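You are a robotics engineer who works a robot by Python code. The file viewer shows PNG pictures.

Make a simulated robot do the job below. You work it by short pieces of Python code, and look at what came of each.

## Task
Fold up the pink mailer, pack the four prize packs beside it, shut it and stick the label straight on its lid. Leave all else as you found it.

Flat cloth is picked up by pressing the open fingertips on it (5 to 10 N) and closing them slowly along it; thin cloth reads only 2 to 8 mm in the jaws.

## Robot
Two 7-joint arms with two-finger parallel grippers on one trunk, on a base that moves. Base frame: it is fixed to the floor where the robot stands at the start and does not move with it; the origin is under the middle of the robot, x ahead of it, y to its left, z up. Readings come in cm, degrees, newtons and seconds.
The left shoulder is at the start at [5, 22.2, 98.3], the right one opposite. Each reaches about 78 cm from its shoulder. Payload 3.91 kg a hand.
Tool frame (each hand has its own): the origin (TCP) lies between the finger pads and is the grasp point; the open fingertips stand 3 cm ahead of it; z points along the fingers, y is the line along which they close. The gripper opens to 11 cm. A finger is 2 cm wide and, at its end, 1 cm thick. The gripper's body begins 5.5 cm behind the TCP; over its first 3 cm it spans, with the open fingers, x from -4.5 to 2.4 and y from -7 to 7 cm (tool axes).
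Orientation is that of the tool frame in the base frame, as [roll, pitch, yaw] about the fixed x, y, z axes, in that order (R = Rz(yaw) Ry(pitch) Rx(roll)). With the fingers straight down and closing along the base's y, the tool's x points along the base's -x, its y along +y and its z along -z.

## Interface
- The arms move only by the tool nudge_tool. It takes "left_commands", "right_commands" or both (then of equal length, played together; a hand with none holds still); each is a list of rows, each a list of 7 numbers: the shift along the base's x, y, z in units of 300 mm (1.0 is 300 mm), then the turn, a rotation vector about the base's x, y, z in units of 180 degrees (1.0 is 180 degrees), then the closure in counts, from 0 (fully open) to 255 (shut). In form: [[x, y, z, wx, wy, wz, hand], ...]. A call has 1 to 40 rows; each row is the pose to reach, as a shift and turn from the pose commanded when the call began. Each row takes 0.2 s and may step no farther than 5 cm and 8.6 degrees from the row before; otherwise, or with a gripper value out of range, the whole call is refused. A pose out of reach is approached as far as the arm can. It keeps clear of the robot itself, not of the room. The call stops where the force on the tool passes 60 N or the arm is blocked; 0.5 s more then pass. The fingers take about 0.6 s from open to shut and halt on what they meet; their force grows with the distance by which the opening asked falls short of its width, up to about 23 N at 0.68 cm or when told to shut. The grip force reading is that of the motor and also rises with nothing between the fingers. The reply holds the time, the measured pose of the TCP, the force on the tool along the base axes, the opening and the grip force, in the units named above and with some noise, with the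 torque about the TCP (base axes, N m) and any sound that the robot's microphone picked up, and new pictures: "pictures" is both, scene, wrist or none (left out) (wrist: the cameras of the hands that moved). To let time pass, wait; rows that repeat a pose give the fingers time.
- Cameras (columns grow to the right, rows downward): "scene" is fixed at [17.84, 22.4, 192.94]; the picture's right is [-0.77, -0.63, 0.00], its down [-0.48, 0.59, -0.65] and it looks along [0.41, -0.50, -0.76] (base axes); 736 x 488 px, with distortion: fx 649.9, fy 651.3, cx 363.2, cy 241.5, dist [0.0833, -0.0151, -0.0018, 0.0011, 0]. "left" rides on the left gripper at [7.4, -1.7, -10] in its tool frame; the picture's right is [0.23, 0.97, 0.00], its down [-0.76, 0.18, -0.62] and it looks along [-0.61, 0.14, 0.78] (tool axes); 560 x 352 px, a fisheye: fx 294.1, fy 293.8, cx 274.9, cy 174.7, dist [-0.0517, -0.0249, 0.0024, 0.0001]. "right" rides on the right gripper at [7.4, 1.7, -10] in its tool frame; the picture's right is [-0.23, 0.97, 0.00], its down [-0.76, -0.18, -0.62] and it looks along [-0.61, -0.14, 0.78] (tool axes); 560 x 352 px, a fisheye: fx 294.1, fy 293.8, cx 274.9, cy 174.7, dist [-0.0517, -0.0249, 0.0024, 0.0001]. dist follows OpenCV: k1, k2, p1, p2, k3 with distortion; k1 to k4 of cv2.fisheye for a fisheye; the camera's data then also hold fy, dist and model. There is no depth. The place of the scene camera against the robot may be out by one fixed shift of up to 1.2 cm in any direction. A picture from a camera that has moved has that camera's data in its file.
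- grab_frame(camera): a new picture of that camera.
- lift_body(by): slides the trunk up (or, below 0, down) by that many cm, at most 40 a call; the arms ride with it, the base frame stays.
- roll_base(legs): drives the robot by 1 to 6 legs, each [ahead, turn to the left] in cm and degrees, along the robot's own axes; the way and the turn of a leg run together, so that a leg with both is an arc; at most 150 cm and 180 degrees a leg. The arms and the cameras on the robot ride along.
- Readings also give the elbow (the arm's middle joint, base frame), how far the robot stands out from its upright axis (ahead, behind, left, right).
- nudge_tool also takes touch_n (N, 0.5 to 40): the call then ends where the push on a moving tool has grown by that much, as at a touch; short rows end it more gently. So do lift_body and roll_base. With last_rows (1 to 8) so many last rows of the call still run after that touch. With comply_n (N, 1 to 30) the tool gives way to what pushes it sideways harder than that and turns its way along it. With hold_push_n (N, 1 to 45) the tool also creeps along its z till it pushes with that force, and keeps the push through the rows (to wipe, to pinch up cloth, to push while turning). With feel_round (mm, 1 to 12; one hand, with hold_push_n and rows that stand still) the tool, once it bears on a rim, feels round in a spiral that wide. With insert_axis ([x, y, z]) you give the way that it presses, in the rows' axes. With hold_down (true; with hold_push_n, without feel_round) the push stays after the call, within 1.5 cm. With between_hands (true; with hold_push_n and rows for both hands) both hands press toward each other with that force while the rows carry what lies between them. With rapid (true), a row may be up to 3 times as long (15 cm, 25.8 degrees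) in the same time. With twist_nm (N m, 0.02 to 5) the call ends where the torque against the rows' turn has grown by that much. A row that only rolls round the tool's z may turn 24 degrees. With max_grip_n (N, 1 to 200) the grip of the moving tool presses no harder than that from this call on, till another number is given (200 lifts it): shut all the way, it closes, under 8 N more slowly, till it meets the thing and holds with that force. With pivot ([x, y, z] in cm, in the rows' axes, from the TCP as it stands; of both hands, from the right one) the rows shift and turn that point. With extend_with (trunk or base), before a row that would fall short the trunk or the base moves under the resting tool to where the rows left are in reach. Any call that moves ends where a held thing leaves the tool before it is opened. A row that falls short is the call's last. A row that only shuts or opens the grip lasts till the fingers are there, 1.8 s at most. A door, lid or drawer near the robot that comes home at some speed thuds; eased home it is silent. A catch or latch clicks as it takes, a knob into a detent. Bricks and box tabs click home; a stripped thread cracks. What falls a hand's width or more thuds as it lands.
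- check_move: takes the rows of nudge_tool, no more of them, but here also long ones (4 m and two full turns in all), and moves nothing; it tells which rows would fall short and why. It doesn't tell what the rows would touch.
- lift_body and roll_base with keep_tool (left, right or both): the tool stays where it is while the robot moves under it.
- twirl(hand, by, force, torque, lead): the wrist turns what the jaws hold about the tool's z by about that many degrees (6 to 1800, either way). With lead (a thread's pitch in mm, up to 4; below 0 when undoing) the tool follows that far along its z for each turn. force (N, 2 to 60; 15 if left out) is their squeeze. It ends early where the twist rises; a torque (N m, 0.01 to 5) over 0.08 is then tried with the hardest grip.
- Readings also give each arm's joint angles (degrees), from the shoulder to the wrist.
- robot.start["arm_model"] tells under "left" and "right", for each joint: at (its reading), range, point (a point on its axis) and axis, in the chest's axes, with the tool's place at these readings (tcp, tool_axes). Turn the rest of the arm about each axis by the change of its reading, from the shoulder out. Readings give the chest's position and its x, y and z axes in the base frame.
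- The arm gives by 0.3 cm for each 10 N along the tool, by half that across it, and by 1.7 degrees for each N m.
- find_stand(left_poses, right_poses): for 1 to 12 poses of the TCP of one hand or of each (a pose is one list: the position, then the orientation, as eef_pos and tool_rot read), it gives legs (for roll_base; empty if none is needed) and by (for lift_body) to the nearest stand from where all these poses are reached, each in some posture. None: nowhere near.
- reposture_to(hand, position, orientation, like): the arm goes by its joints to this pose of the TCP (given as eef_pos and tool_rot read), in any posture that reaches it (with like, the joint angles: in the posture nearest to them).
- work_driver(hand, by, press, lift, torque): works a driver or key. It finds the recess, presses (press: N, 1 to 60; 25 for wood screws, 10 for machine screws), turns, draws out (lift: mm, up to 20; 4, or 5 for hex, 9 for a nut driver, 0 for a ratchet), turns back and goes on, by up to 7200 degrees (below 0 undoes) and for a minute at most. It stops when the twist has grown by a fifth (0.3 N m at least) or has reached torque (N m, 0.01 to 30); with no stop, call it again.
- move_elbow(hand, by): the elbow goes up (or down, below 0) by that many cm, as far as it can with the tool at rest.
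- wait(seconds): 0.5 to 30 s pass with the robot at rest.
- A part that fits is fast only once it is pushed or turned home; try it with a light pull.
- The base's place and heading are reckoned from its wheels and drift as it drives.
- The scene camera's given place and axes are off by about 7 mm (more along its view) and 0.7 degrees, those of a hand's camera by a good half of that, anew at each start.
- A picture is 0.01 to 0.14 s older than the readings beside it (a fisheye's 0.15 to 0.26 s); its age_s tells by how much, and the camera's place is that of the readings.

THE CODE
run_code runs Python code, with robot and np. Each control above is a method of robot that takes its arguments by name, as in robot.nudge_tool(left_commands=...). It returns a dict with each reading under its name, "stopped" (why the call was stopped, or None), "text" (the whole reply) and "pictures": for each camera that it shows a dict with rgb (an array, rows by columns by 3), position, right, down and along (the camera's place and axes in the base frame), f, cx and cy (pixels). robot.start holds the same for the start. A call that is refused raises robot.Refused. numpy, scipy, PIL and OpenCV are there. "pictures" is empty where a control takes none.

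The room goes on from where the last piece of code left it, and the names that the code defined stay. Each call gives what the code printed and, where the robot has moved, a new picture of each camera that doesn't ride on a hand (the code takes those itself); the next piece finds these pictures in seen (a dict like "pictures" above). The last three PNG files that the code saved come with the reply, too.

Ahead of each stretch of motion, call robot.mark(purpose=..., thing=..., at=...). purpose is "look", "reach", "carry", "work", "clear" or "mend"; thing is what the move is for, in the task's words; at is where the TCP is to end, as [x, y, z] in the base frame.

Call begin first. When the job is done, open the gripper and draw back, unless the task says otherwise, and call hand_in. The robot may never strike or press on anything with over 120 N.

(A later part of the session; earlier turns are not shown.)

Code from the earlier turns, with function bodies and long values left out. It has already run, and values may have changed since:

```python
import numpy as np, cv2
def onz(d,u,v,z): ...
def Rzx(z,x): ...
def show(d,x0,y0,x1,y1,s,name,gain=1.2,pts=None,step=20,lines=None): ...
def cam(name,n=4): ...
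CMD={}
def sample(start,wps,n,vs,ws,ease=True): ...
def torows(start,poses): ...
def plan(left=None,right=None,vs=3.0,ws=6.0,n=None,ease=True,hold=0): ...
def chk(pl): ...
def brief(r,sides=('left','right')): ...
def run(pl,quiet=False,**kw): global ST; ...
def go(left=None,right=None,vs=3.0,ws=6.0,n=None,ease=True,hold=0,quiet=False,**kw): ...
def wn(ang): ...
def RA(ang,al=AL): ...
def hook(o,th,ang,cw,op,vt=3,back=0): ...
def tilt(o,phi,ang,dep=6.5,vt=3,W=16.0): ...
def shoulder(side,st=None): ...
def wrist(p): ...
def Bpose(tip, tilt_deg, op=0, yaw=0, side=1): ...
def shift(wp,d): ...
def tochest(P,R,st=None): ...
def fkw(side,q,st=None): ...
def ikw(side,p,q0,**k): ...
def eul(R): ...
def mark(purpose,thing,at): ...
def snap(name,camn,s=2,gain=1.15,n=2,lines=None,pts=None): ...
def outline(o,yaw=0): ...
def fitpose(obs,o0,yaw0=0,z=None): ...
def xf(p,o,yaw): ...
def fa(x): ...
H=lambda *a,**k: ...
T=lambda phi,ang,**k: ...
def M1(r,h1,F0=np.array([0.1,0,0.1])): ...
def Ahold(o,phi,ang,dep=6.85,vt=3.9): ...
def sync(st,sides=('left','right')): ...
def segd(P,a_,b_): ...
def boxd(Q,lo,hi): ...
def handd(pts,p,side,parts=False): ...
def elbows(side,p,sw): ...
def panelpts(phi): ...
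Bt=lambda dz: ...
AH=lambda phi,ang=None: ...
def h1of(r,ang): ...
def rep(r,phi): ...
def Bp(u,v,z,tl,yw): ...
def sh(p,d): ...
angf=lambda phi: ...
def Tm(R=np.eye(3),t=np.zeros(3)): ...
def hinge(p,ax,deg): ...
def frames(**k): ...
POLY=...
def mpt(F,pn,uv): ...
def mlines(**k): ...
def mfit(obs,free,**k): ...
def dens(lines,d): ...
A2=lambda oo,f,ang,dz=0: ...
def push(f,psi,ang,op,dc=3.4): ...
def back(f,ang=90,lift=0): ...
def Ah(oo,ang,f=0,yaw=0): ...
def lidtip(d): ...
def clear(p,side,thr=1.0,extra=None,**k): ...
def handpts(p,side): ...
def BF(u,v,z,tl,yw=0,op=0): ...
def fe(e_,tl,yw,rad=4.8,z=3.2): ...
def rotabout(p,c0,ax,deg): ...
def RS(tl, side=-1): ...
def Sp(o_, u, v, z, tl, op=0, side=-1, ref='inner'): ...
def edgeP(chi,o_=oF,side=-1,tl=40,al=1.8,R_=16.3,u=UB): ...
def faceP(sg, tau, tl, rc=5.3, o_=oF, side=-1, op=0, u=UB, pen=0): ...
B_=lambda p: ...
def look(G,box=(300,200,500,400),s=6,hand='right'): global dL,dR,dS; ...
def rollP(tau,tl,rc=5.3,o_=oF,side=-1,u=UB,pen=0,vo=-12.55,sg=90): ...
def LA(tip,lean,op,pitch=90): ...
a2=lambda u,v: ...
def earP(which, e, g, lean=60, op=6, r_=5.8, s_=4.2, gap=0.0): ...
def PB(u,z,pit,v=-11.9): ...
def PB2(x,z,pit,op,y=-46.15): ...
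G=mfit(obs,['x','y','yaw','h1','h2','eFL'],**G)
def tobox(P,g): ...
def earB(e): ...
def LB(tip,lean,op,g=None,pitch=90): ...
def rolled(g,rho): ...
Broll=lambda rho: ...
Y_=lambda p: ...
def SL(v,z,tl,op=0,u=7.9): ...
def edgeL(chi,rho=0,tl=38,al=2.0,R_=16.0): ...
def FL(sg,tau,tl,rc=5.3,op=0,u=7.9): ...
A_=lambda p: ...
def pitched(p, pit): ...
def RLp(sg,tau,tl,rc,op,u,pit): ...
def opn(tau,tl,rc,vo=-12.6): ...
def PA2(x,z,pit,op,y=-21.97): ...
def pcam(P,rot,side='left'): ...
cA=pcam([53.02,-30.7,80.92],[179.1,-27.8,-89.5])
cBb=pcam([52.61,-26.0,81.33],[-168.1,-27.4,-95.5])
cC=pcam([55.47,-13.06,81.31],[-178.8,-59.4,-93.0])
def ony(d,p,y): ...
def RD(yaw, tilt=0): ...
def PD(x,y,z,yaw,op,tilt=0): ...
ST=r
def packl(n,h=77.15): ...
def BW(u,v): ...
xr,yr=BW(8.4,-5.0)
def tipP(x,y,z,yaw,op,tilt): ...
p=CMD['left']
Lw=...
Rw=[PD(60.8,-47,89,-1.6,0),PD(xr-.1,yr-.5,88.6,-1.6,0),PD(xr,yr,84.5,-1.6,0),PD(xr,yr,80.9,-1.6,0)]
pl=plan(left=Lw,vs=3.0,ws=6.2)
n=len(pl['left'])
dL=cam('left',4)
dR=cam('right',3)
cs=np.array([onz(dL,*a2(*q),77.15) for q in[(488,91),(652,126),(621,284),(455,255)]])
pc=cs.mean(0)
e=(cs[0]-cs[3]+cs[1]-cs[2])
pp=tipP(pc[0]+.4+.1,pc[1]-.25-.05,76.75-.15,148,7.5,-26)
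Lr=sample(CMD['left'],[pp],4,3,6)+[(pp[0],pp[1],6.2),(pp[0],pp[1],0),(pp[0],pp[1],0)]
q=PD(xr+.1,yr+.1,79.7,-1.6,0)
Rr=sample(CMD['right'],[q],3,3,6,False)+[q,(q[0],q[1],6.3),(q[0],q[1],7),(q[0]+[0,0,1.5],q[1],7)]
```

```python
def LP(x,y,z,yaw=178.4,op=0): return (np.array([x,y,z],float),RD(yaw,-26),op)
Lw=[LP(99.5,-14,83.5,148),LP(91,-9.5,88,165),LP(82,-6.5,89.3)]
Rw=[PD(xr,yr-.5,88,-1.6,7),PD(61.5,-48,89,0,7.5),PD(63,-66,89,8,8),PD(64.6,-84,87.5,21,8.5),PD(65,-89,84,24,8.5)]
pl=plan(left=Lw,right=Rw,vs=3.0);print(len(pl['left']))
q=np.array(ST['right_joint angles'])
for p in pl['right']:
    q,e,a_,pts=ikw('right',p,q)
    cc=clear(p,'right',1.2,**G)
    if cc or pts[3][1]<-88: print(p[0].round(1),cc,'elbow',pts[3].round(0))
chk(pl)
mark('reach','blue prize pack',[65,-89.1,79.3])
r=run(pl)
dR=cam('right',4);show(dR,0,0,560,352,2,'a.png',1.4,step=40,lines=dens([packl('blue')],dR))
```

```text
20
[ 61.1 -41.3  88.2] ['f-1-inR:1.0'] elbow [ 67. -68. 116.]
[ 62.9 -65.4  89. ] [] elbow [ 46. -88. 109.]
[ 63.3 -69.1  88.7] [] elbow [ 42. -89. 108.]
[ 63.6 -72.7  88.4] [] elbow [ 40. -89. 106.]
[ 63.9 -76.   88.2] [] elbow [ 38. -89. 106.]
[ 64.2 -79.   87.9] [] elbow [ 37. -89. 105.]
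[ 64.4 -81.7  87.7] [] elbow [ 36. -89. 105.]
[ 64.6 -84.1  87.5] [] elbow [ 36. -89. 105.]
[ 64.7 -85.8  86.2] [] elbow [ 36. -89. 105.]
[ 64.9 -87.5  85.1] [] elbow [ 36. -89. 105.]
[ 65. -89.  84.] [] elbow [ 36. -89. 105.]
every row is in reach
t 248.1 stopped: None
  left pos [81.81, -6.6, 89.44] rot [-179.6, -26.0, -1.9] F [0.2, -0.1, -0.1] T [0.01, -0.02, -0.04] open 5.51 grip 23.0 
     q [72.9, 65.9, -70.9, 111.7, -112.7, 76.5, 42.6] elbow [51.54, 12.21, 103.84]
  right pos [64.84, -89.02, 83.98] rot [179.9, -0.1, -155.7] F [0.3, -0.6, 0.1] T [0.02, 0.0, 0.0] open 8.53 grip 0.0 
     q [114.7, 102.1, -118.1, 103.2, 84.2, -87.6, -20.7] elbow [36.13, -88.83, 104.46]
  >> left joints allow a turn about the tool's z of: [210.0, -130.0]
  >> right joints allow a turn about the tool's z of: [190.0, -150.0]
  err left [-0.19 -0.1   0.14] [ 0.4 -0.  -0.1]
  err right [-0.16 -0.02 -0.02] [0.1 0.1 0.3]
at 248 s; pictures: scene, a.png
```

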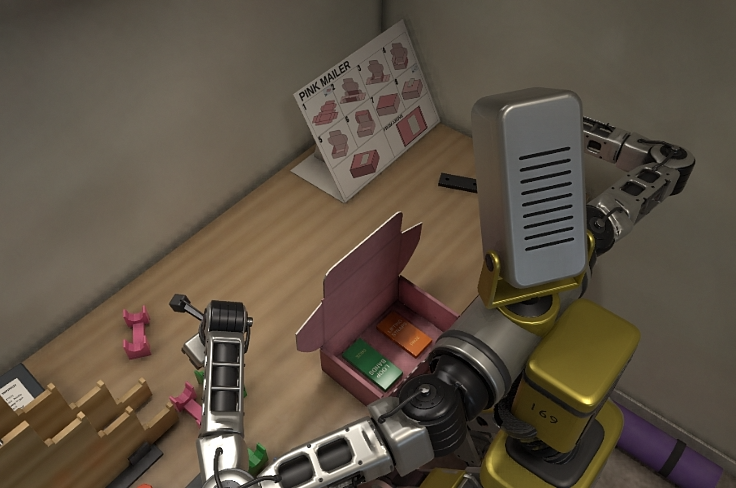

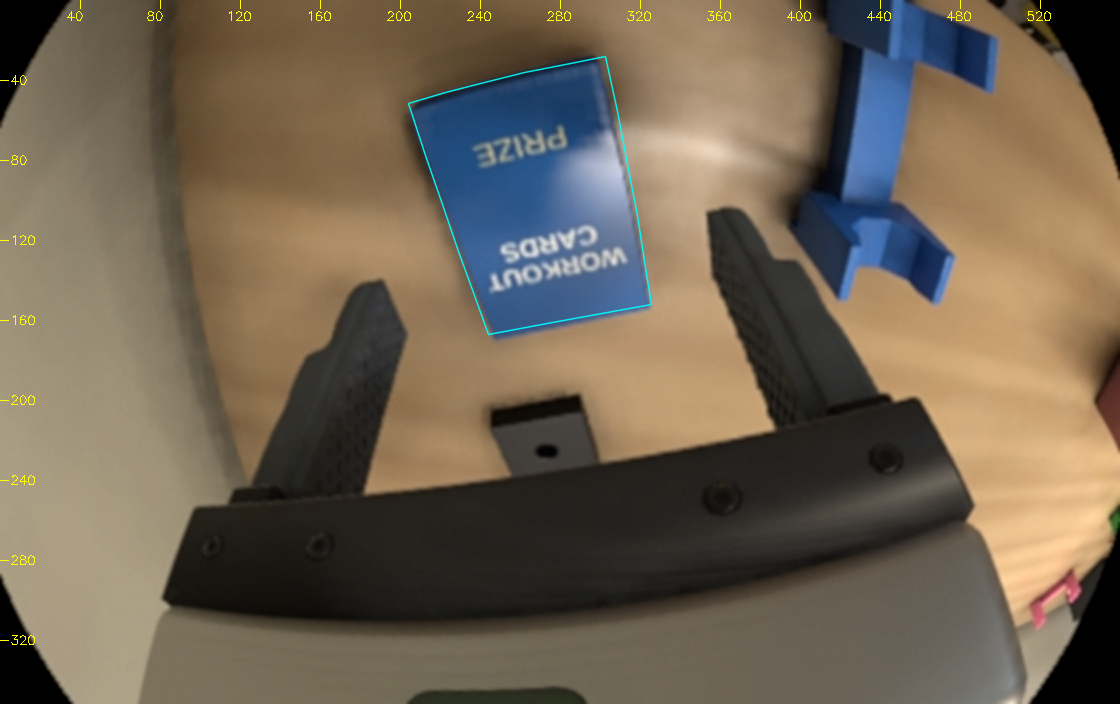

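```python
g_=PD(65.2,-89.05,79.35,24,8)
Rr=sample(CMD['right'],[g_],3,3,6,False)+[(g_[0],g_[1],6.7),(g_[0],g_[1],0),(g_[0],g_[1],0)]
r=run({'right':Rr},quiet=True);print(r['right_eef_pos'],r['right_opening'],r['right_gripper_force'])
assert 5.3<r['right_opening']<6.4
zB=r['right_eef_pos'][2]-76.0
mark('carry','blue prize pack',[xr,yr,80.9])
r=go(right=[PD(65.6,-88.5,84.5,22,0),PD(71,-81,88,10,0),PD(78,-70,89.8,-1.6,0)],vs=3.0)
def flapP(side,g,beta,cam_out,st=9.9,rt=4.3,op=0):
    n='L' if side=='left' else 'R';sg=1 if side=='left' else -1
    T_=frames(**g)['d'+n];sh_=T_[:3,0];rh=sg*T_[:3,1];b=np.radians(beta)
    z=-(np.cos(b)*rh+np.sin(b)*sh_);x=(np.sin(b)*rh-np.cos(b)*sh_)*(1 if cam_out else -1)
    tip=(T_@np.array([23.9+st,sg*(11.4+rt),-.14,1]))[:3]
    return (tip-3*z,Rzx(z,x),op)
seqF=[(0,5),(25,6),(50,8),(75,12),(94,20),(94,30),(94,42),(94,57)]
for dx,dz in[(-18,0),(-21,0),(-24,0),(-21,6),(-21,-6)]:
    print('base',33.7+dx,'trunk',dz)
    for side,beta,co,q0 in(('left',55,False,[73,56,-64,95,-62,76,-55]),('right',75,True,[113,50,-113,80,103,-85,-50])):
        q=np.array(q0,float);o=[]
        for d_,h3 in seqF:
            g={**G,'h3':h3,'dL':d_,'dR':d_};p=sh(flapP(side,g,beta,co),[-dx,0,-dz])
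            q,e,a_,pts=ikw(side,p,q);q,e,a_,pts=ikw(side,p,q);o.append((round(e,1),round(a_),q.round().astype(int).tolist()))
        print(' ',side,[x[:2] for x in o],o[0][2],o[4][2],o[-1][2],'elbow',(pts[3]+[dx,0,dz]).round())
```

```text
[65.28, -89.21, 79.27] 5.7 22.9
t 253.3 stopped: None
  left pos [81.82, -6.58, 89.43] rot [-179.9, -26.3, -1.7] F [0.2, 0.4, -0.3] T [-0.02, 0.03, -0.04] open 5.51 grip 22.6 
     q [72.5, 66.1, -71.0, 111.8, -112.9, 75.6, 42.7] elbow [51.1, 11.75, 104.01]
  right pos [77.72, -69.78, 89.97] rot [-179.8, -0.1, 178.4] F [-0.6, -0.1, -0.1] T [-0.02, 0.01, -0.03] open 5.7 grip 23.3 
     q [111.0, 64.6, -113.8, 101.8, 97.7, -83.8, 37.6] elbow [53.6, -85.01, 112.09]
  >> right joints allow a turn about the tool's z of: [130.0, -210.0]
  err right [-0.28  0.22  0.17] [-0.2  0.1  0. ]
base 15.700000000000003 trunk 0
  left [(np.float64(0.0), 0), (np.float64(0.0), 0), (np.float64(0.0), 0), (np.float64(0.0), 0), (np.float64(0.0), 0), (np.float64(0.0), 0), (np.float64(0.8), 4), (np.float64(2.5), 13)] [83, 43, -69, 72, -70, 87, -63] [77, 45, -80, 135, -148, 93, 86] [105, 5, -144, 133, -161, 112, 155] elbow [ 50. -13. 114.]
  right [(np.float64(0.0), 0), (np.float64(0.0), 0), (np.float64(0.0), 0), (np.float64(0.0), 0), (np.float64(0.0), 0), (np.float64(0.0), 0), (np.float64(0.0), 0), (np.float64(0.0), 0)] [108, 36, -104, 81, 114, -77, -45] [118, 30, -113, 121, 74, -73, 100] [99, 14, -132, 136, 17, -107, 141] elbow [ 51. -64. 111.]
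base 12.700000000000003 trunk 0
  left [(np.float64(0.0), 0), (np.float64(0.0), 0), (np.float64(0.0), 0), (np.float64(0.0), 0), (np.float64(0.0), 0), (np.float64(0.0), 0), (np.float64(0.9), 5), (np.float64(2.4), 13)] [85, 36, -70, 60, -70, 89, -68] [76, 43, -78, 128, -148, 90, 81] [104, 4, -144, 127, -161, 112, 155] elbow [ 47. -13. 113.]
  right [(np.float64(0.0), 0), (np.float64(0.0), 0), (np.float64(0.0), 0), (np.float64(0.0), 0), (np.float64(0.0), 0), (np.float64(0.0), 0), (np.float64(0.0), 0), (np.float64(0.0), 0)] [106, 31, -103, 71, 115, -79, -50] [117, 29, -114, 114, 75, -71, 95] [97, 19, -129, 131, 14, -102, 134] elbow [ 47. -67. 110.]
base 9.700000000000003 trunk 0
  left [(np.float64(0.0), 0), (np.float64(0.0), 0), (np.float64(0.0), 0), (np.float64(0.0), 0), (np.float64(0.0), 0), (np.float64(0.0), 0), (np.float64(0.8), 5), (np.float64(2.4), 13)] [88, 29, -72, 45, -70, 91, -75] [77, 42, -79, 122, -148, 86, 79] [105, 5, -144, 122, -161, 106, 153] elbow [ 44. -13. 113.]
  right [(np.float64(0.0), 0), (np.float64(0.0), 0), (np.float64(0.0), 0), (np.float64(0.0), 0), (np.float64(0.0), 0), (np.float64(0.0), 0), (np.float64(0.0), 0), (np.float64(0.0), 0)] [104, 26, -102, 59, 115, -82, -56] [116, 27, -115, 107, 76, -68, 90] [97, 22, -126, 126, 12, -96, 130] elbow [ 44. -68. 110.]
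base 12.700000000000003 trunk 6
  left [(np.float64(0.0), 0), (np.float64(0.0), 0), (np.float64(0.0), 0), (np.float64(0.0), 0), (np.float64(0.0), 0), (np.float64(0.2), 2), (np.float64(1.5), 9), (np.float64(3.0), 17)] [79, 37, -71, 61, -71, 83, -72] [66, 43, -81, 126, -159, 86, 83] [93, 2, -144, 118, -161, 112, 154] elbow [ 47. -14. 114.]
  right [(np.float64(0.0), 0), (np.float64(0.0), 0), (np.float64(0.0), 0), (np.float64(0.0), 0), (np.float64(0.0), 0), (np.float64(0.0), 0), (np.float64(0.0), 0), (np.float64(0.0), 0)] [101, 32, -105, 73, 112, -73, -51] [105, 29, -112, 114, 63, -72, 99] [82, 22, -126, 124, 0, -102, 128] elbow [ 46. -68. 108.]
base 12.700000000000003 trunk -6
  left [(np.float64(0.0), 0), (np.float64(0.0), 0), (np.float64(0.0), 0), (np.float64(0.0), 0), (np.float64(0.0), 0), (np.float64(0.0), 0), (np.float64(0.1), 1), (np.float64(1.7), 8)] [93, 35, -72, 56, -67, 93, -67] [88, 43, -78, 128, -136, 92, 81] [115, 7, -144, 135, -161, 110, 154] elbow [ 45. -12. 112.]
  right [(np.float64(0.0), 0), (np.float64(0.0), 0), (np.float64(0.0), 0), (np.float64(0.0), 0), (np.float64(0.0), 0), (np.float64(0.0), 0), (np.float64(0.0), 0), (np.float64(0.0), 0)] [112, 29, -101, 66, 118, -86, -51] [128, 28, -114, 111, 87, -71, 89] [113, 18, -128, 136, 27, -97, 137] elbow [ 46. -66. 112.]
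at 253 s; pictures: scene
```

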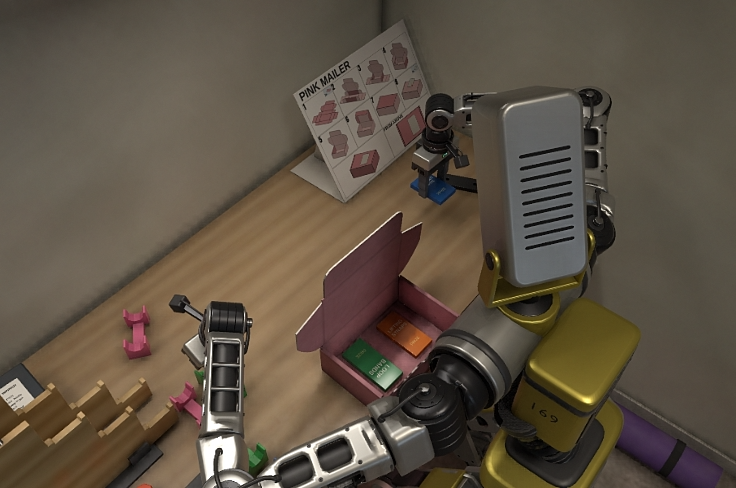

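```python
for dx,dz in[(-21,0),(-21,-6),(-21,-12),(-18,-8),(-24,-8)]:
    print('base',33.7+dx,'trunk',dz)
    for side,beta,co,q0 in(('left',78,False,[73,56,-64,95,-62,76,-55]),('right',75,True,[113,50,-113,80,103,-85,-50])):
        q=np.array(q0,float);o=[]
        for d_,h3 in seqF:
            g={**G,'h3':h3,'dL':d_,'dR':d_};p=sh(flapP(side,g,beta,co),[-dx,0,-dz])
            q,e,a_,pts=ikw(side,p,q);q,e,a_,pts=ikw(side,p,q);o.append((round(float(e),1),round(a_),q.round().astype(int).tolist()))
        print(' ',side,max(x[:2] for x in o),o[0][2],o[4][2],o[-1][2],'elbow',(pts[3]+[dx,0,dz]).round())
for d_,h3 in seqF:
    g={**G,'h3':h3,'dL':d_,'dR':d_};a=flapP('left',g,78,False);b=flapP('right',g,75,True)
    print(d_,h3,[c_ for c_ in clear(a,'left',1.5,**g) if not c_.endswith('dL:0.0') ],[c_ for c_ in clear(b,'right',1.5,**g)],round(handd(handpts(a,'left'),b,'right'),1))
```

```text
base 12.700000000000003 trunk 0
  left (0.6, 4) [95, 30, -83, 63, -81, 93, -59] [93, 41, -85, 113, -113, 86, 74] [116, 18, -144, 135, -161, 84, 144] elbow [ 44.  -6. 118.]
  right (0.0, 0) [106, 31, -103, 71, 115, -79, -50] [117, 29, -114, 114, 75, -71, 95] [97, 19, -129, 131, 14, -102, 134] elbow [ 47. -67. 110.]
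base 12.700000000000003 trunk -6
  left (0.0, 0) [103, 28, -86, 57, -76, 97, -60] [108, 40, -92, 110, -101, 84, 73] [120, 32, -136, 140, -161, 82, 131] elbow [ 41.   0. 113.]
  right (0.0, 0) [112, 29, -101, 66, 118, -86, -51] [128, 28, -114, 111, 87, -71, 89] [113, 18, -128, 136, 27, -97, 137] elbow [ 46. -66. 112.]
base 12.700000000000003 trunk -12
  left (0.4, 1) [111, 23, -89, 48, -71, 103, -64] [125, 37, -102, 105, -88, 80, 68] [115, 43, -115, 141, -150, 84, 111] elbow [ 38.   4. 105.]
  right (0.0, 0) [117, 25, -102, 58, 122, -93, -54] [139, 26, -118, 106, 99, -69, 81] [127, 19, -125, 138, 39, -90, 135] elbow [ 42. -67. 112.]
base 15.700000000000003 trunk -8
  left (2.3, 4) [106, 33, -86, 67, -73, 99, -55] [114, 41, -94, 115, -96, 85, 76] [108, 36, -117, 141, -155, 92, 117] elbow [ 44.   2. 106.]
  right (0.4, 1) [115, 33, -101, 74, 119, -87, -46] [133, 29, -114, 116, 91, -72, 91] [122, 11, -129, 141, 37, -98, 146] elbow [ 47. -63. 114.]
base 9.700000000000003 trunk -8
  left (0.0, 0) [106, 18, -88, 38, -75, 100, -70] [113, 36, -96, 101, -96, 81, 67] [104, 43, -115, 135, -160, 81, 109] elbow [ 37.   5. 104.]
  right (0.0, 0) [111, 22, -101, 50, 119, -91, -58] [129, 26, -116, 103, 91, -69, 82] [115, 22, -125, 132, 28, -91, 131] elbow [ 42. -68. 110.]
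0 5 ['cam-tuck:1.3', 'f1-dL:-0.1', 'f-1-dL:0.1'] ['f1-dR:-0.1', 'f-1-dR:0.1'] 22.8
25 6 ['f1-dL:-0.1', 'f-1-dL:0.1'] ['f1-dR:-0.1', 'f-1-dR:0.1'] 22.9
50 8 ['f1-dL:-0.1', 'f-1-dL:0.1'] ['f1-dR:-0.1', 'f-1-dR:0.1'] 17.2
75 12 ['f1-dL:-0.1', 'f-1-dL:0.1'] ['f1-dR:-0.1', 'f-1-dR:0.1'] 12.5
94 20 ['f1-dL:-0.1', 'f-1-dL:0.1'] ['f1-dR:-0.1', 'f-1-dR:0.1'] 9.1
94 30 ['f1-dL:-0.1', 'f-1-dL:0.1'] ['f1-dR:-0.1', 'f-1-dR:0.1'] 9.1
94 42 ['f1-dL:-0.1', 'f-1-dL:0.1'] ['f1-dR:-0.1', 'f-1-dR:0.1'] 9.1
94 57 ['f-1-outL:1.4', 'f-1-inL:1.4', 'f1-dL:-0.1', 'f-1-dL:0.1'] ['f-1-outR:1.3', 'f-1-inR:1.3', 'f1-dR:-0.1', 'f-1-dR:0.1'] 9.1
at 253 s; pictures: none, as the robot has not moved
```

```python
for nm,d_,pts in(('cC',cC,[(855,225),(878,290),(950,290)]),('cA',cA,[(920,20),(925,90),(1060,150)]),('cBb',cBb,[(935,20),(1030,160),(1110,215)])):
    for p in pts: print(nm,p,onz(d_,*a2(*p),0).round(0),onz(d_,*a2(*p),40).round(0))
dS=cam('scene',3);show(dS,560,250,736,488,4,'s.png',1.8)
```

```text
cC (855, 225) [-29. -89.   0.] [  8. -54.  40.]
cC (878, 290) [-33. -72.   0.] [  6. -44.  40.]
cC (950, 290) [-64. -79.   0.] [-11. -48.  40.]
cA (920, 20) [ -26. -105.    0.] [  9. -74.  40.]
cA (925, 90) [-27. -87.   0.] [  8. -63.  40.]
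cA (1060, 150) [ -93. -101.    0.] [-29. -71.  40.]
cBb (935, 20) [ -5. -94.   0.] [ 19. -65.  40.]
cBb (1030, 160) [-34. -73.   0.] [  3. -53.  40.]
cBb (1110, 215) [-73. -75.   0.] [-19. -55.  40.]
at 253 s; pictures: s.png
```

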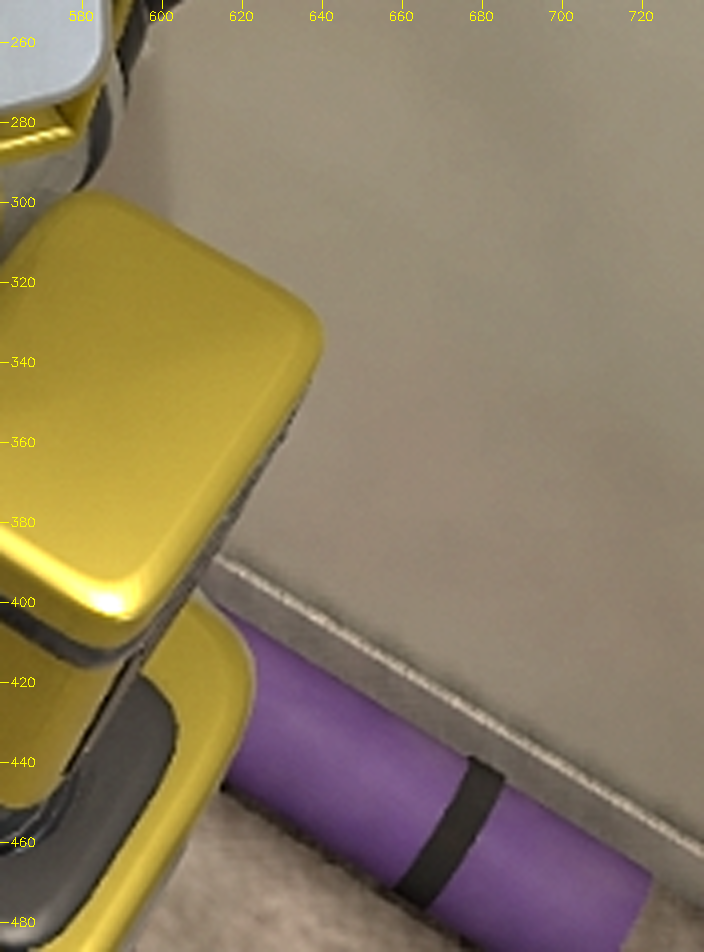

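```python
import inspect
dS=cam('scene',3);dR=cam('right');dL=cam('left')
show(dS,0,0,736,488,2,'s.png',1.3,step=40)
show(dL,0,0,560,352,2,'a.png',1.4,step=40)
show(dR,0,0,560,352,2,'b.png',1.4,step=40)
```

```text
at 253 s; pictures: s.png, a.png, b.png
```

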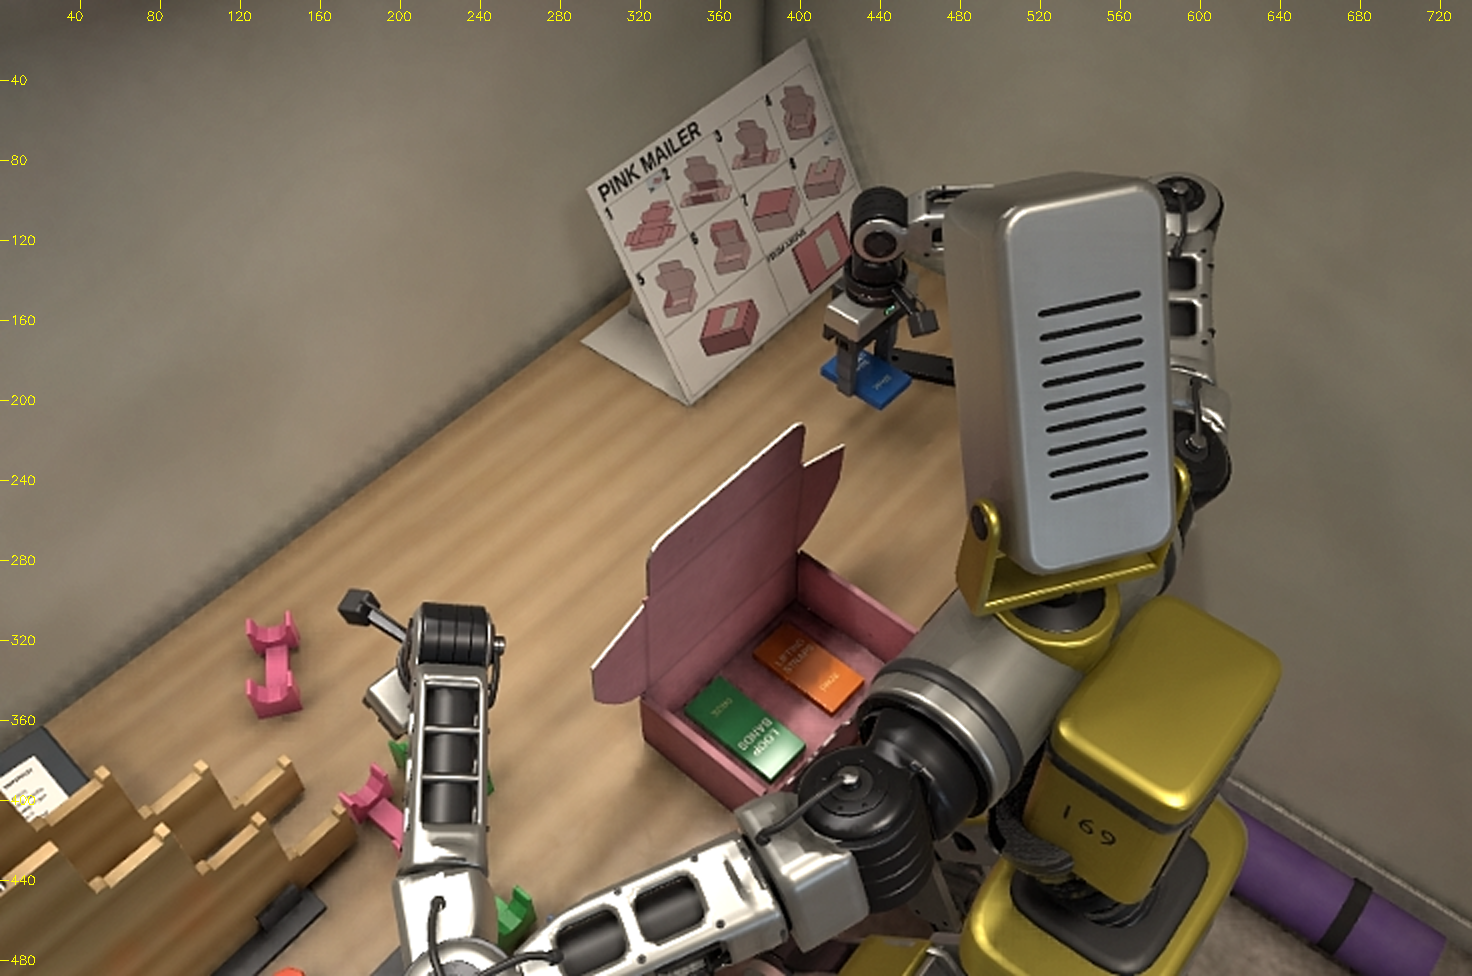

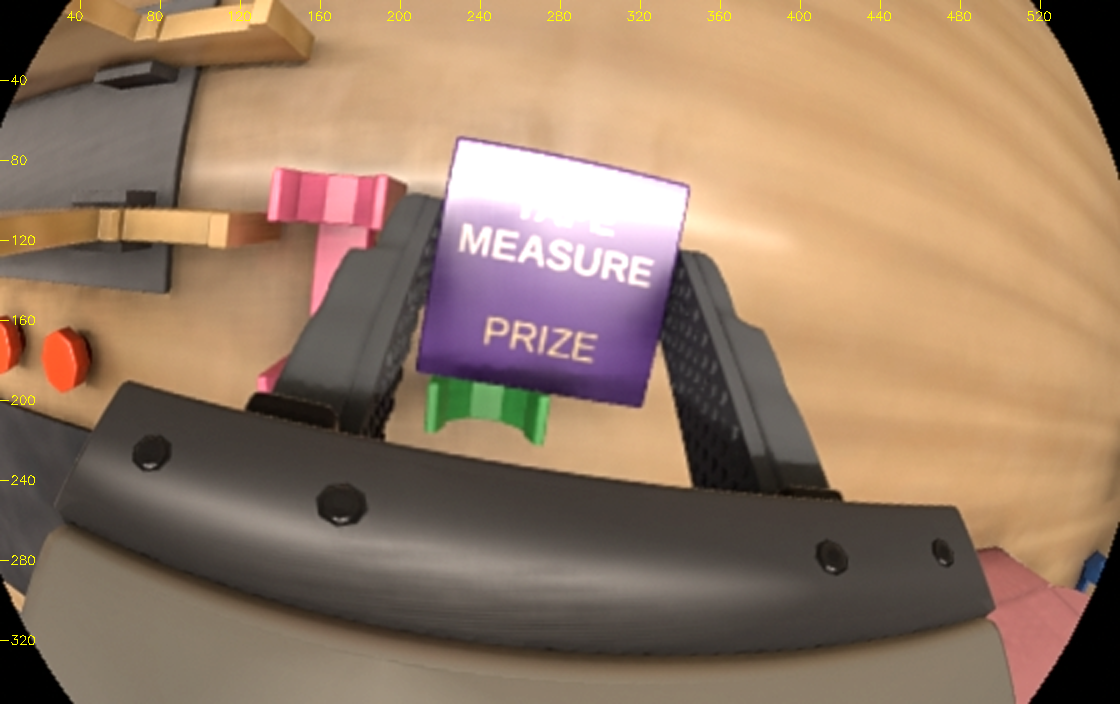

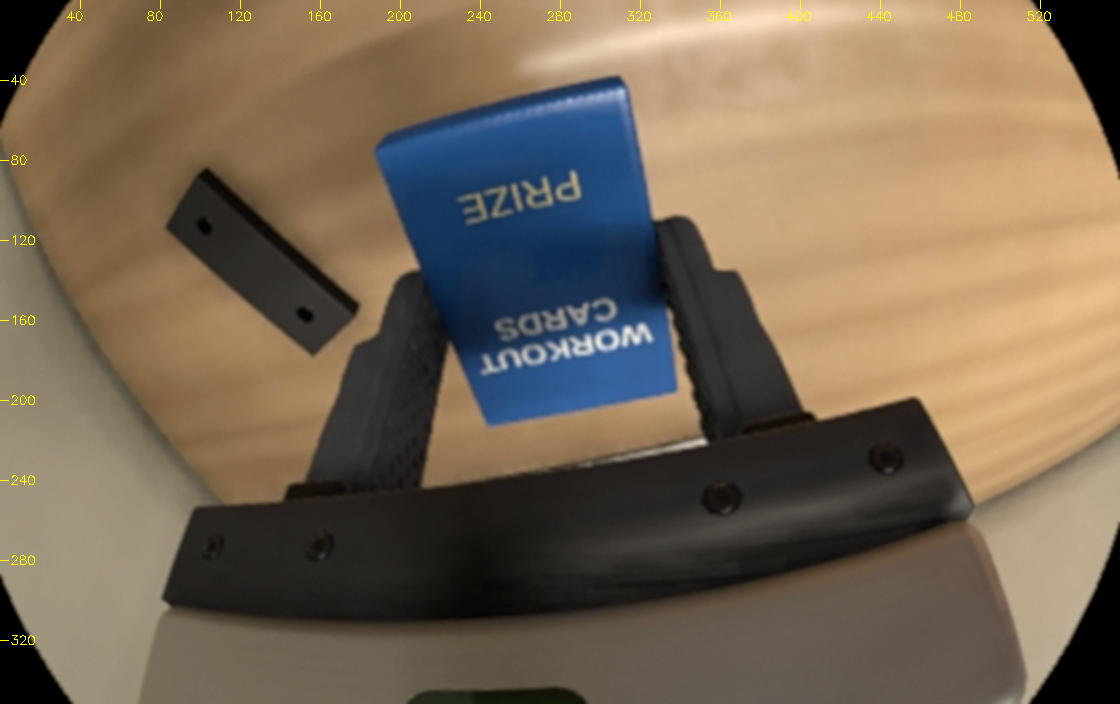

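```python
mark('carry','blue and purple prize packs',[55.3,-70.4,89.8])
r=robot.roll_base(legs=[[-22.7,0]]);ST=r;sync(r);brief(r)
print(r['robot x, y, heading'],r['chest position'],r['trunk travel left (down, up)'])
dS=cam('scene',3)
show(dS,270,190,500,430,4,'s.png',1.4,lines=dens(mlines(**G),dS))
```

```text
t 255.3 stopped: None
  left pos [58.96, -6.79, 89.42] rot [179.9, -26.2, -1.5] F [0.9, 0.3, 0.0] T [0.0, 0.02, 0.01] open 5.51 grip 23.0 
     q [72.5, 66.2, -70.9, 111.8, -112.9, 75.7, 42.7] elbow [28.39, 11.43, 103.99]
  right pos [55.06, -70.18, 89.87] rot [-179.7, 0.0, 178.6] F [0.0, 0.1, 0.2] T [-0.03, -0.01, 0.02] open 5.7 grip 23.1 
     q [110.9, 64.5, -113.8, 101.7, 97.7, -83.8, 37.6] elbow [30.79, -85.43, 112.03]
[11.03, -37.39, 1.2] [11.01, -37.62, 107.43] [-31.6, 16.6]
at 255 s; pictures: scene, s.png
```

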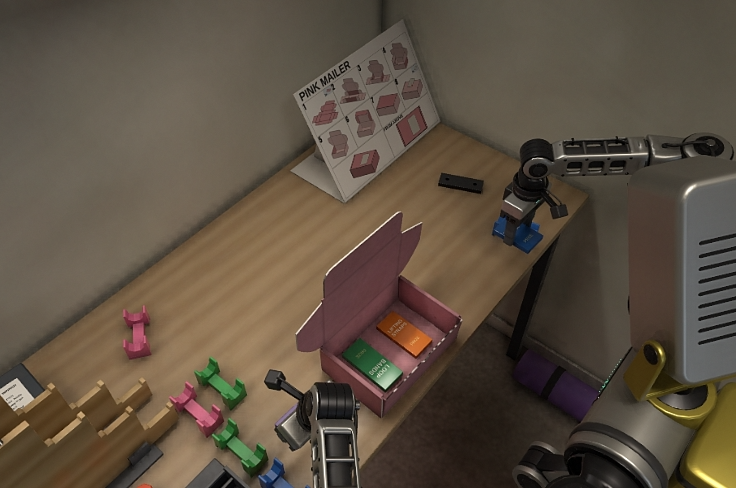

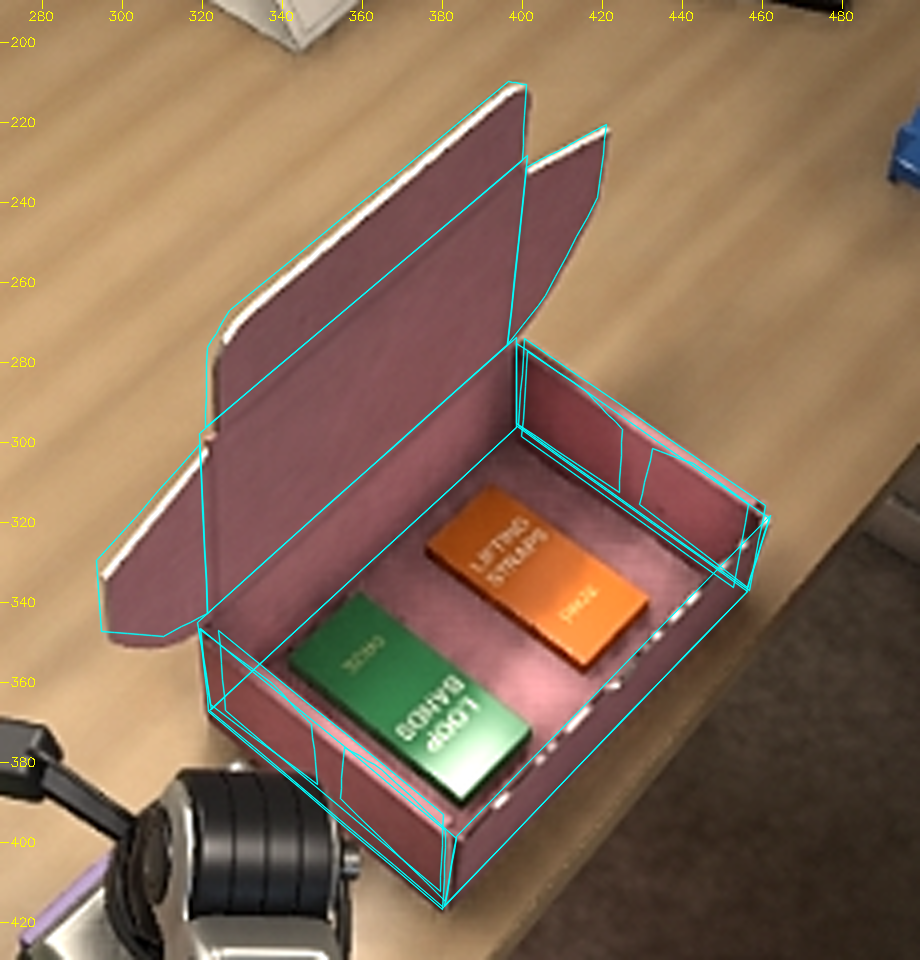

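```python
print(POLY['dL'],POLY['lid'],POLY['tuck'])
xb,yb=BW(8.4,-5)
pl=plan(right=[PD(60.3,-42.5,88.9,-1.6,0),PD(xb,yb,86.6,-1.6,0),PD(xb,yb,81.2,-1.6,0)],vs=3.5)
print(len(pl['right']));chk(pl)
for side,beta,co in (('left',79,False),('right',75,True)):
    for d,h3 in seqF:
        g={**G,'dL':d,'dR':d,'h3':h3}
        p=flapP(side,g,beta,co)
        print(side,d,h3,p[0].round(1),p[1][:,2].round(2),p[1][:,0].round(2),clear(p,side,0.6,**g))
```

```text
[(23.9, 11.4), (25.4, 14.4), (30.4, 18.1), (36.3, 18), (38.4, 11.4)] [(23.9, -11.4), (39.3, -11.4), (39.3, 11.4), (23.9, 11.4)] [(39.3, -11), (45, -10.7), (46.3, -9.3), (46.3, 9.3), (45, 10.7), (39.3, 11)]
11
every row is in reach
left 0 5 [ 69.4 -18.2  96.9] [ 0.03 -0.19 -0.98] [-0.03 -0.98  0.19] ['f1-dL:-0.1', 'f-1-dL:0.1']
left 25 6 [ 67.1 -18.5  96.8] [ 0.13 -0.18 -0.98] [ 0.38 -0.9   0.21] ['f1-dL:-0.1', 'f-1-dL:0.1']
left 50 8 [ 65.  -19.7  96.6] [ 0.23 -0.13 -0.97] [ 0.71 -0.65  0.26] ['f1-dL:-0.1', 'f-1-dL:0.1']
left 75 12 [ 63.  -21.5  96. ] [ 0.33 -0.06 -0.94] [ 0.9  -0.28  0.34] ['f1-dL:-0.1', 'f-1-dL:0.1']
left 94 20 [ 61.2 -23.   94.9] [ 0.47  0.   -0.88] [0.88 0.04 0.47] ['f1-dL:-0.1', 'f-1-dL:0.1']
left 94 30 [ 59.4 -23.   93.3] [ 0.62 -0.   -0.79] [0.79 0.05 0.61] ['f1-dL:-0.1', 'f-1-dL:0.1']
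left 94 42 [ 57.8 -22.9  91. ] [ 0.77 -0.01 -0.64] [0.64 0.05 0.76] ['f1-dL:-0.1', 'f-1-dL:0.1']
left 94 57 [ 56.4 -22.9  87.7] [ 0.91 -0.01 -0.42] [0.42 0.06 0.9 ] ['f1-dL:-0.1', 'f-1-dL:0.1']
right 0 5 [ 68.5 -50.9  96.9] [ 0.04  0.26 -0.97] [-0.02 -0.97 -0.26] ['f1-dR:-0.1', 'f-1-dR:0.1']
right 25 6 [ 66.2 -50.4  96.8] [ 0.17  0.23 -0.96] [-0.42 -0.86 -0.28] ['f1-dR:-0.1', 'f-1-dR:0.1']
right 50 8 [ 64.  -49.1  96.5] [ 0.29  0.16 -0.94] [-0.73 -0.6  -0.32] ['f1-dR:-0.1', 'f-1-dR:0.1']
right 75 12 [ 62.1 -47.1  96. ] [ 0.4   0.06 -0.91] [-0.89 -0.23 -0.4 ] ['f1-dR:-0.1', 'f-1-dR:0.1']
right 94 20 [ 60.4 -45.4  94.8] [ 0.53 -0.03 -0.85] [-0.84  0.09 -0.53] ['f1-dR:-0.1', 'f-1-dR:0.1']
right 94 30 [ 58.7 -45.4  93.2] [ 0.67 -0.04 -0.74] [-0.74  0.09 -0.67] ['f1-dR:-0.1', 'f-1-dR:0.1']
right 94 42 [ 57.  -45.3  90.8] [ 0.81 -0.04 -0.59] [-0.58  0.08 -0.81] ['f1-dR:-0.1', 'f-1-dR:0.1']
right 94 57 [ 55.7 -45.3  87.5] [ 0.93 -0.04 -0.36] [-0.35  0.08 -0.93] ['f1-dR:-0.1', 'f-1-dR:0.1']
at 255 s; pictures: scene
```

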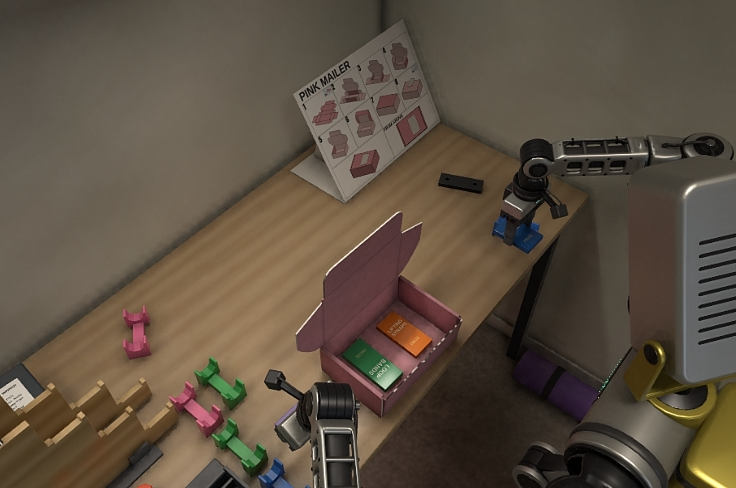

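```python
mark('carry','blue prize pack',[xb,yb,80.7])
pl=plan(right=[PD(60.3,-42.5,88.9,-1.6,0),PD(xb,yb,86.6,-1.6,0),PD(xb,yb,81.5,-1.6,0)],vs=3.2)
r=run(pl,quiet=True)
r=go(right=[PD(xb,yb,80.4,-1.6,0)],vs=0.3,ease=False,touch_n=2.5)
look(G,(280,200,490,430),4)
dR=cam('right');show(dR,0,0,560,352,2,'a.png',1.5,step=40,lines=dens(mlines(**G),dR))
```

```text
t 260.2 stopped: stopped in row 4 (right hand): the force on the tool changed by as much as was asked; the commanded pose now lies on the row's line, as far along as the tool got
  left pos [58.97, -6.89, 89.32] rot [180.0, -26.2, -1.7] F [-0.4, -0.1, -0.1] T [0.04, 0.03, 0.01] open 5.51 grip 22.9 
     q [72.3, 66.2, -71.1, 111.8, -113.1, 75.4, 42.8] elbow [28.25, 11.53, 104.55]
  right pos [61.22, -39.02, 80.81] rot [179.6, -0.3, 178.6] F [0.6, -0.9, 0.3] T [-0.03, -0.01, 0.01] open 5.7 grip 23.0 
     q [92.5, 10.0, -109.9, 71.5, 99.3, -72.2, 62.2] elbow [46.14, -62.21, 108.02]
  >> right joints allow a turn about the tool's z of: [110.0, -230.0]
  >> stopped in row 4 (right hand): the force on the tool changed by as much as was asked; the commanded pose now lies on the row's line, as far along as the tool got
  err right [0. 0. 0.] [0. 0. 0.]
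at 260 s; pictures: scene, s.png, s2.png, a.png
```

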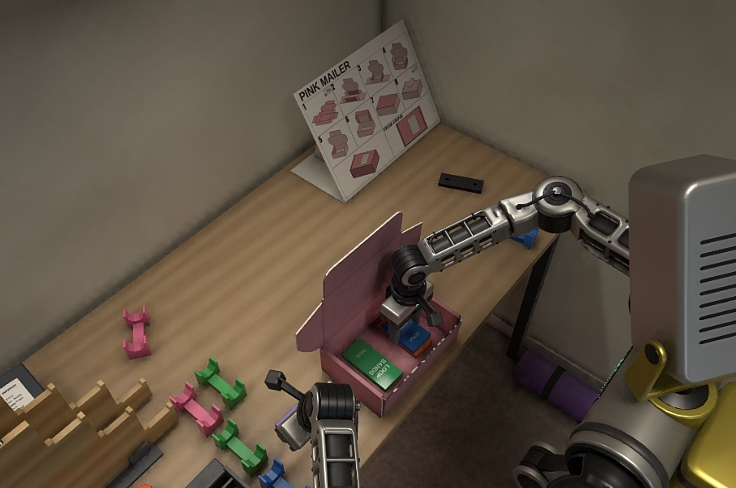

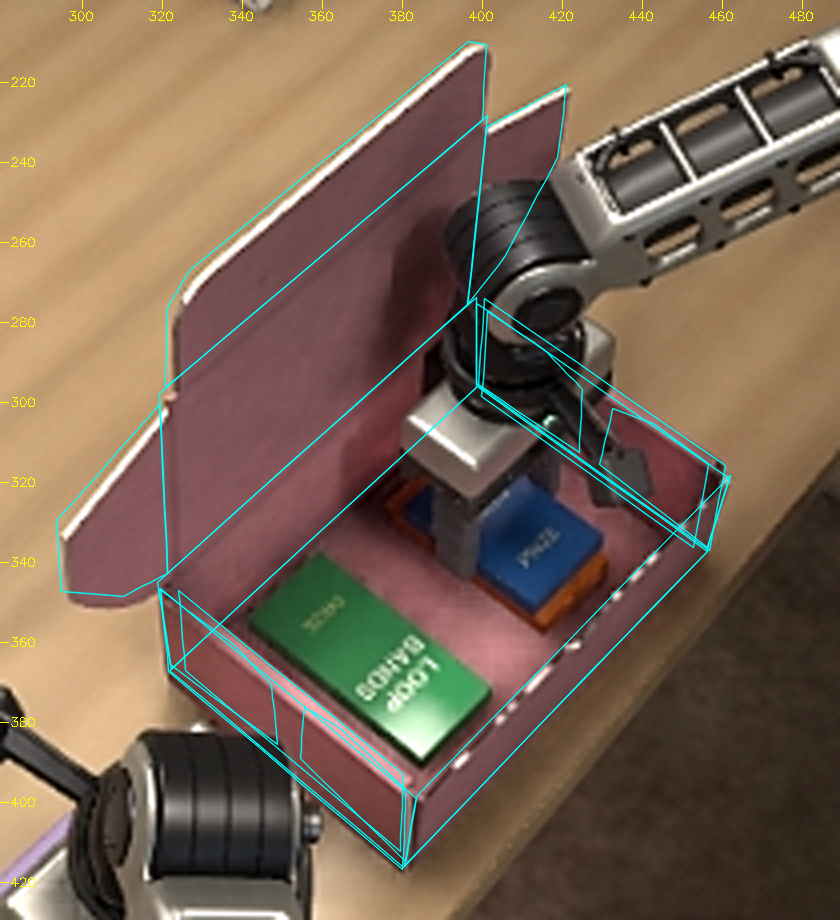

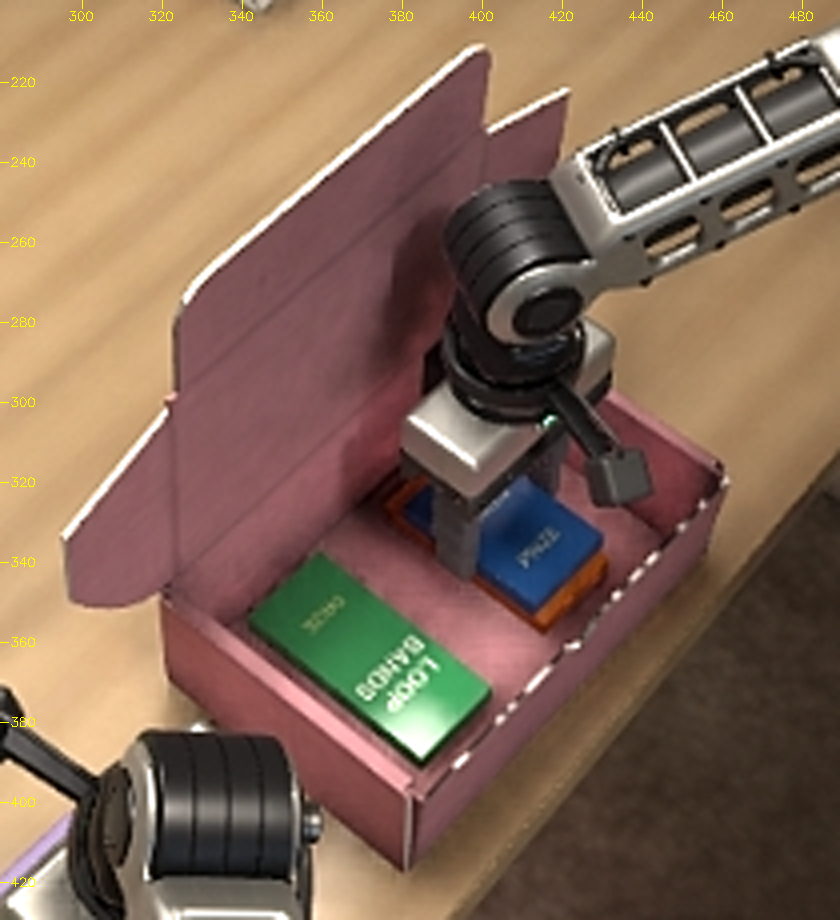

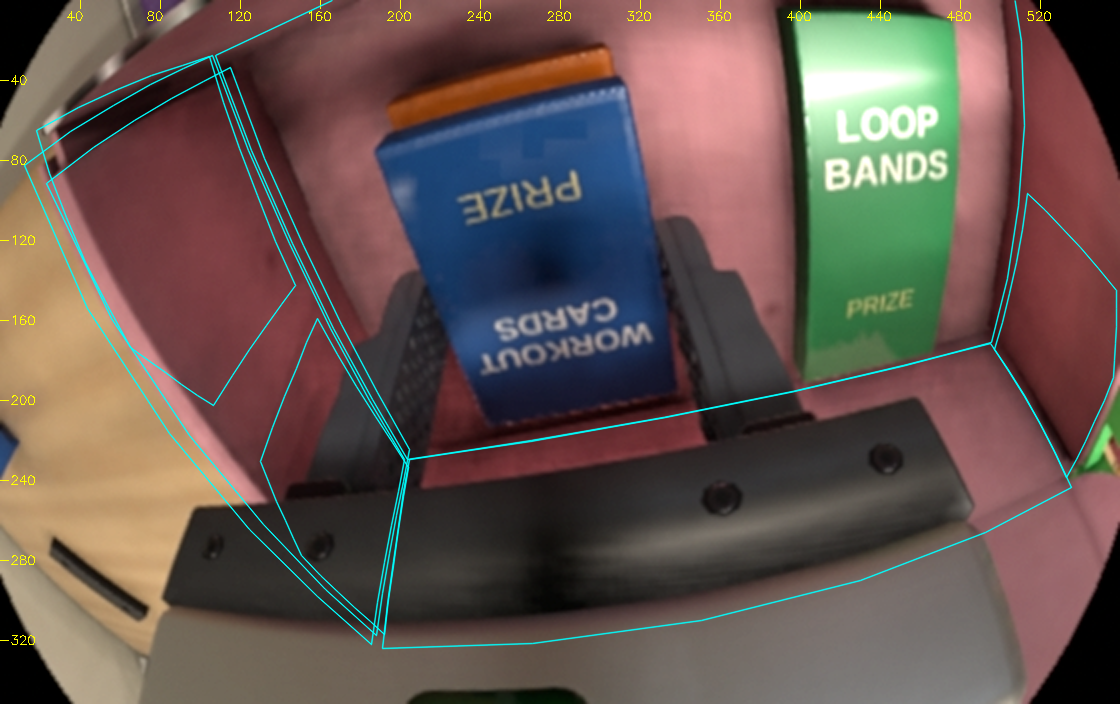

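```python
PR=CMD['right'][0].copy();RR=CMD['right'][1].copy()
G['h3']=6
pg=flapP('right',G,75,True,op=3.0)
def back(p,d,op=None): return (p[0]-d*p[1][:,2],p[1],p[2] if op is None else op)
xp,yp=BW(10-1.32,3.9)
Wr=[(PR+[0,0,7.5],RR,7.0),PD(58.5,-44,94,10,6.0),PD(58,-53,101,55,4.0,tilt=4),back(pg,7.0)]
Wl=[LP(60.2,-12,89.3),LP(xp-.3,yp+1.5,88.8),LP(xp,yp,86.6),LP(xp,yp,81.3)]
CMD['right']=(PR,RR,7.0)
pr=plan(right=Wr,vs=3.2)['right'];n=len(pr);print(n)
pL=plan(left=Wl,vs=2.8)['left'];print(len(pL))
k=7
pL=[CMD['left']]*k+pL
N=max(len(pL),n);pr+= [pr[-1]]*(N-n);pL+=[pL[-1]]*(N-len(pL))
for a,b in zip(pL,pr): print(a[0].round(1),clear(a,'left',1.2,**G),b[0].round(1),clear(b,'right',1.5,**G),round(np.linalg.norm(a[0]-b[0]),1))
pl={'left':pL,'right':pr};chk(pl)
```

```text
19
11
[59.  -6.8 89.4] [] [ 61.2 -39.   82.8] [] 33.0
[59.  -6.8 89.4] [] [ 61.2 -39.   85. ] [] 32.6
[59.  -6.8 89.4] [] [ 61.2 -39.   87.3] [] 32.4
[59.  -6.8 89.4] [] [ 60.7 -40.1  89.5] [] 33.3
[59.  -6.8 89.4] [] [ 59.6 -41.9  91.6] [] 35.2
[59.  -6.8 89.4] [] [ 58.5 -44.   94. ] [] 37.5
[59.  -6.8 89.4] [] [ 58.4 -45.4  95.1] [] 39.0
[59.4 -8.6 89.4] [] [ 58.3 -46.8  96.2] [] 38.9
[ 59.9 -10.6  89.3] [] [ 58.3 -48.4  97.4] [] 38.6
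[ 60.3 -13.2  89.3] [] [ 58.2 -49.9  98.6] [] 37.9
[ 60.5 -16.3  89.2] [] [ 58.1 -51.4  99.8] [] 36.7
[ 60.7 -19.9  89.1] [] [ 58.  -52.9 100.9] [] 35.2
[ 60.9 -23.6  89. ] [] [ 59.8 -52.9 101.5] [] 32.0
[ 61.2 -27.1  88.9] [] [ 61.5 -52.9 101.9] [] 28.9
[ 61.4 -29.6  87.6] [] [ 63.1 -52.9 102.4] [] 27.5
[ 61.6 -30.3  85.3] [] [ 64.5 -52.8 102.7] [] 28.6
[ 61.6 -30.3  83.1] [] [ 65.7 -52.8 103.1] [] 30.3
[ 61.6 -30.3  81.3] [] [ 66.8 -52.7 103.3] [] 31.9
[ 61.6 -30.3  81.3] [] [ 67.9 -52.7 103.6] [] 32.2
every row is in reach
at 260 s; pictures: scene
```

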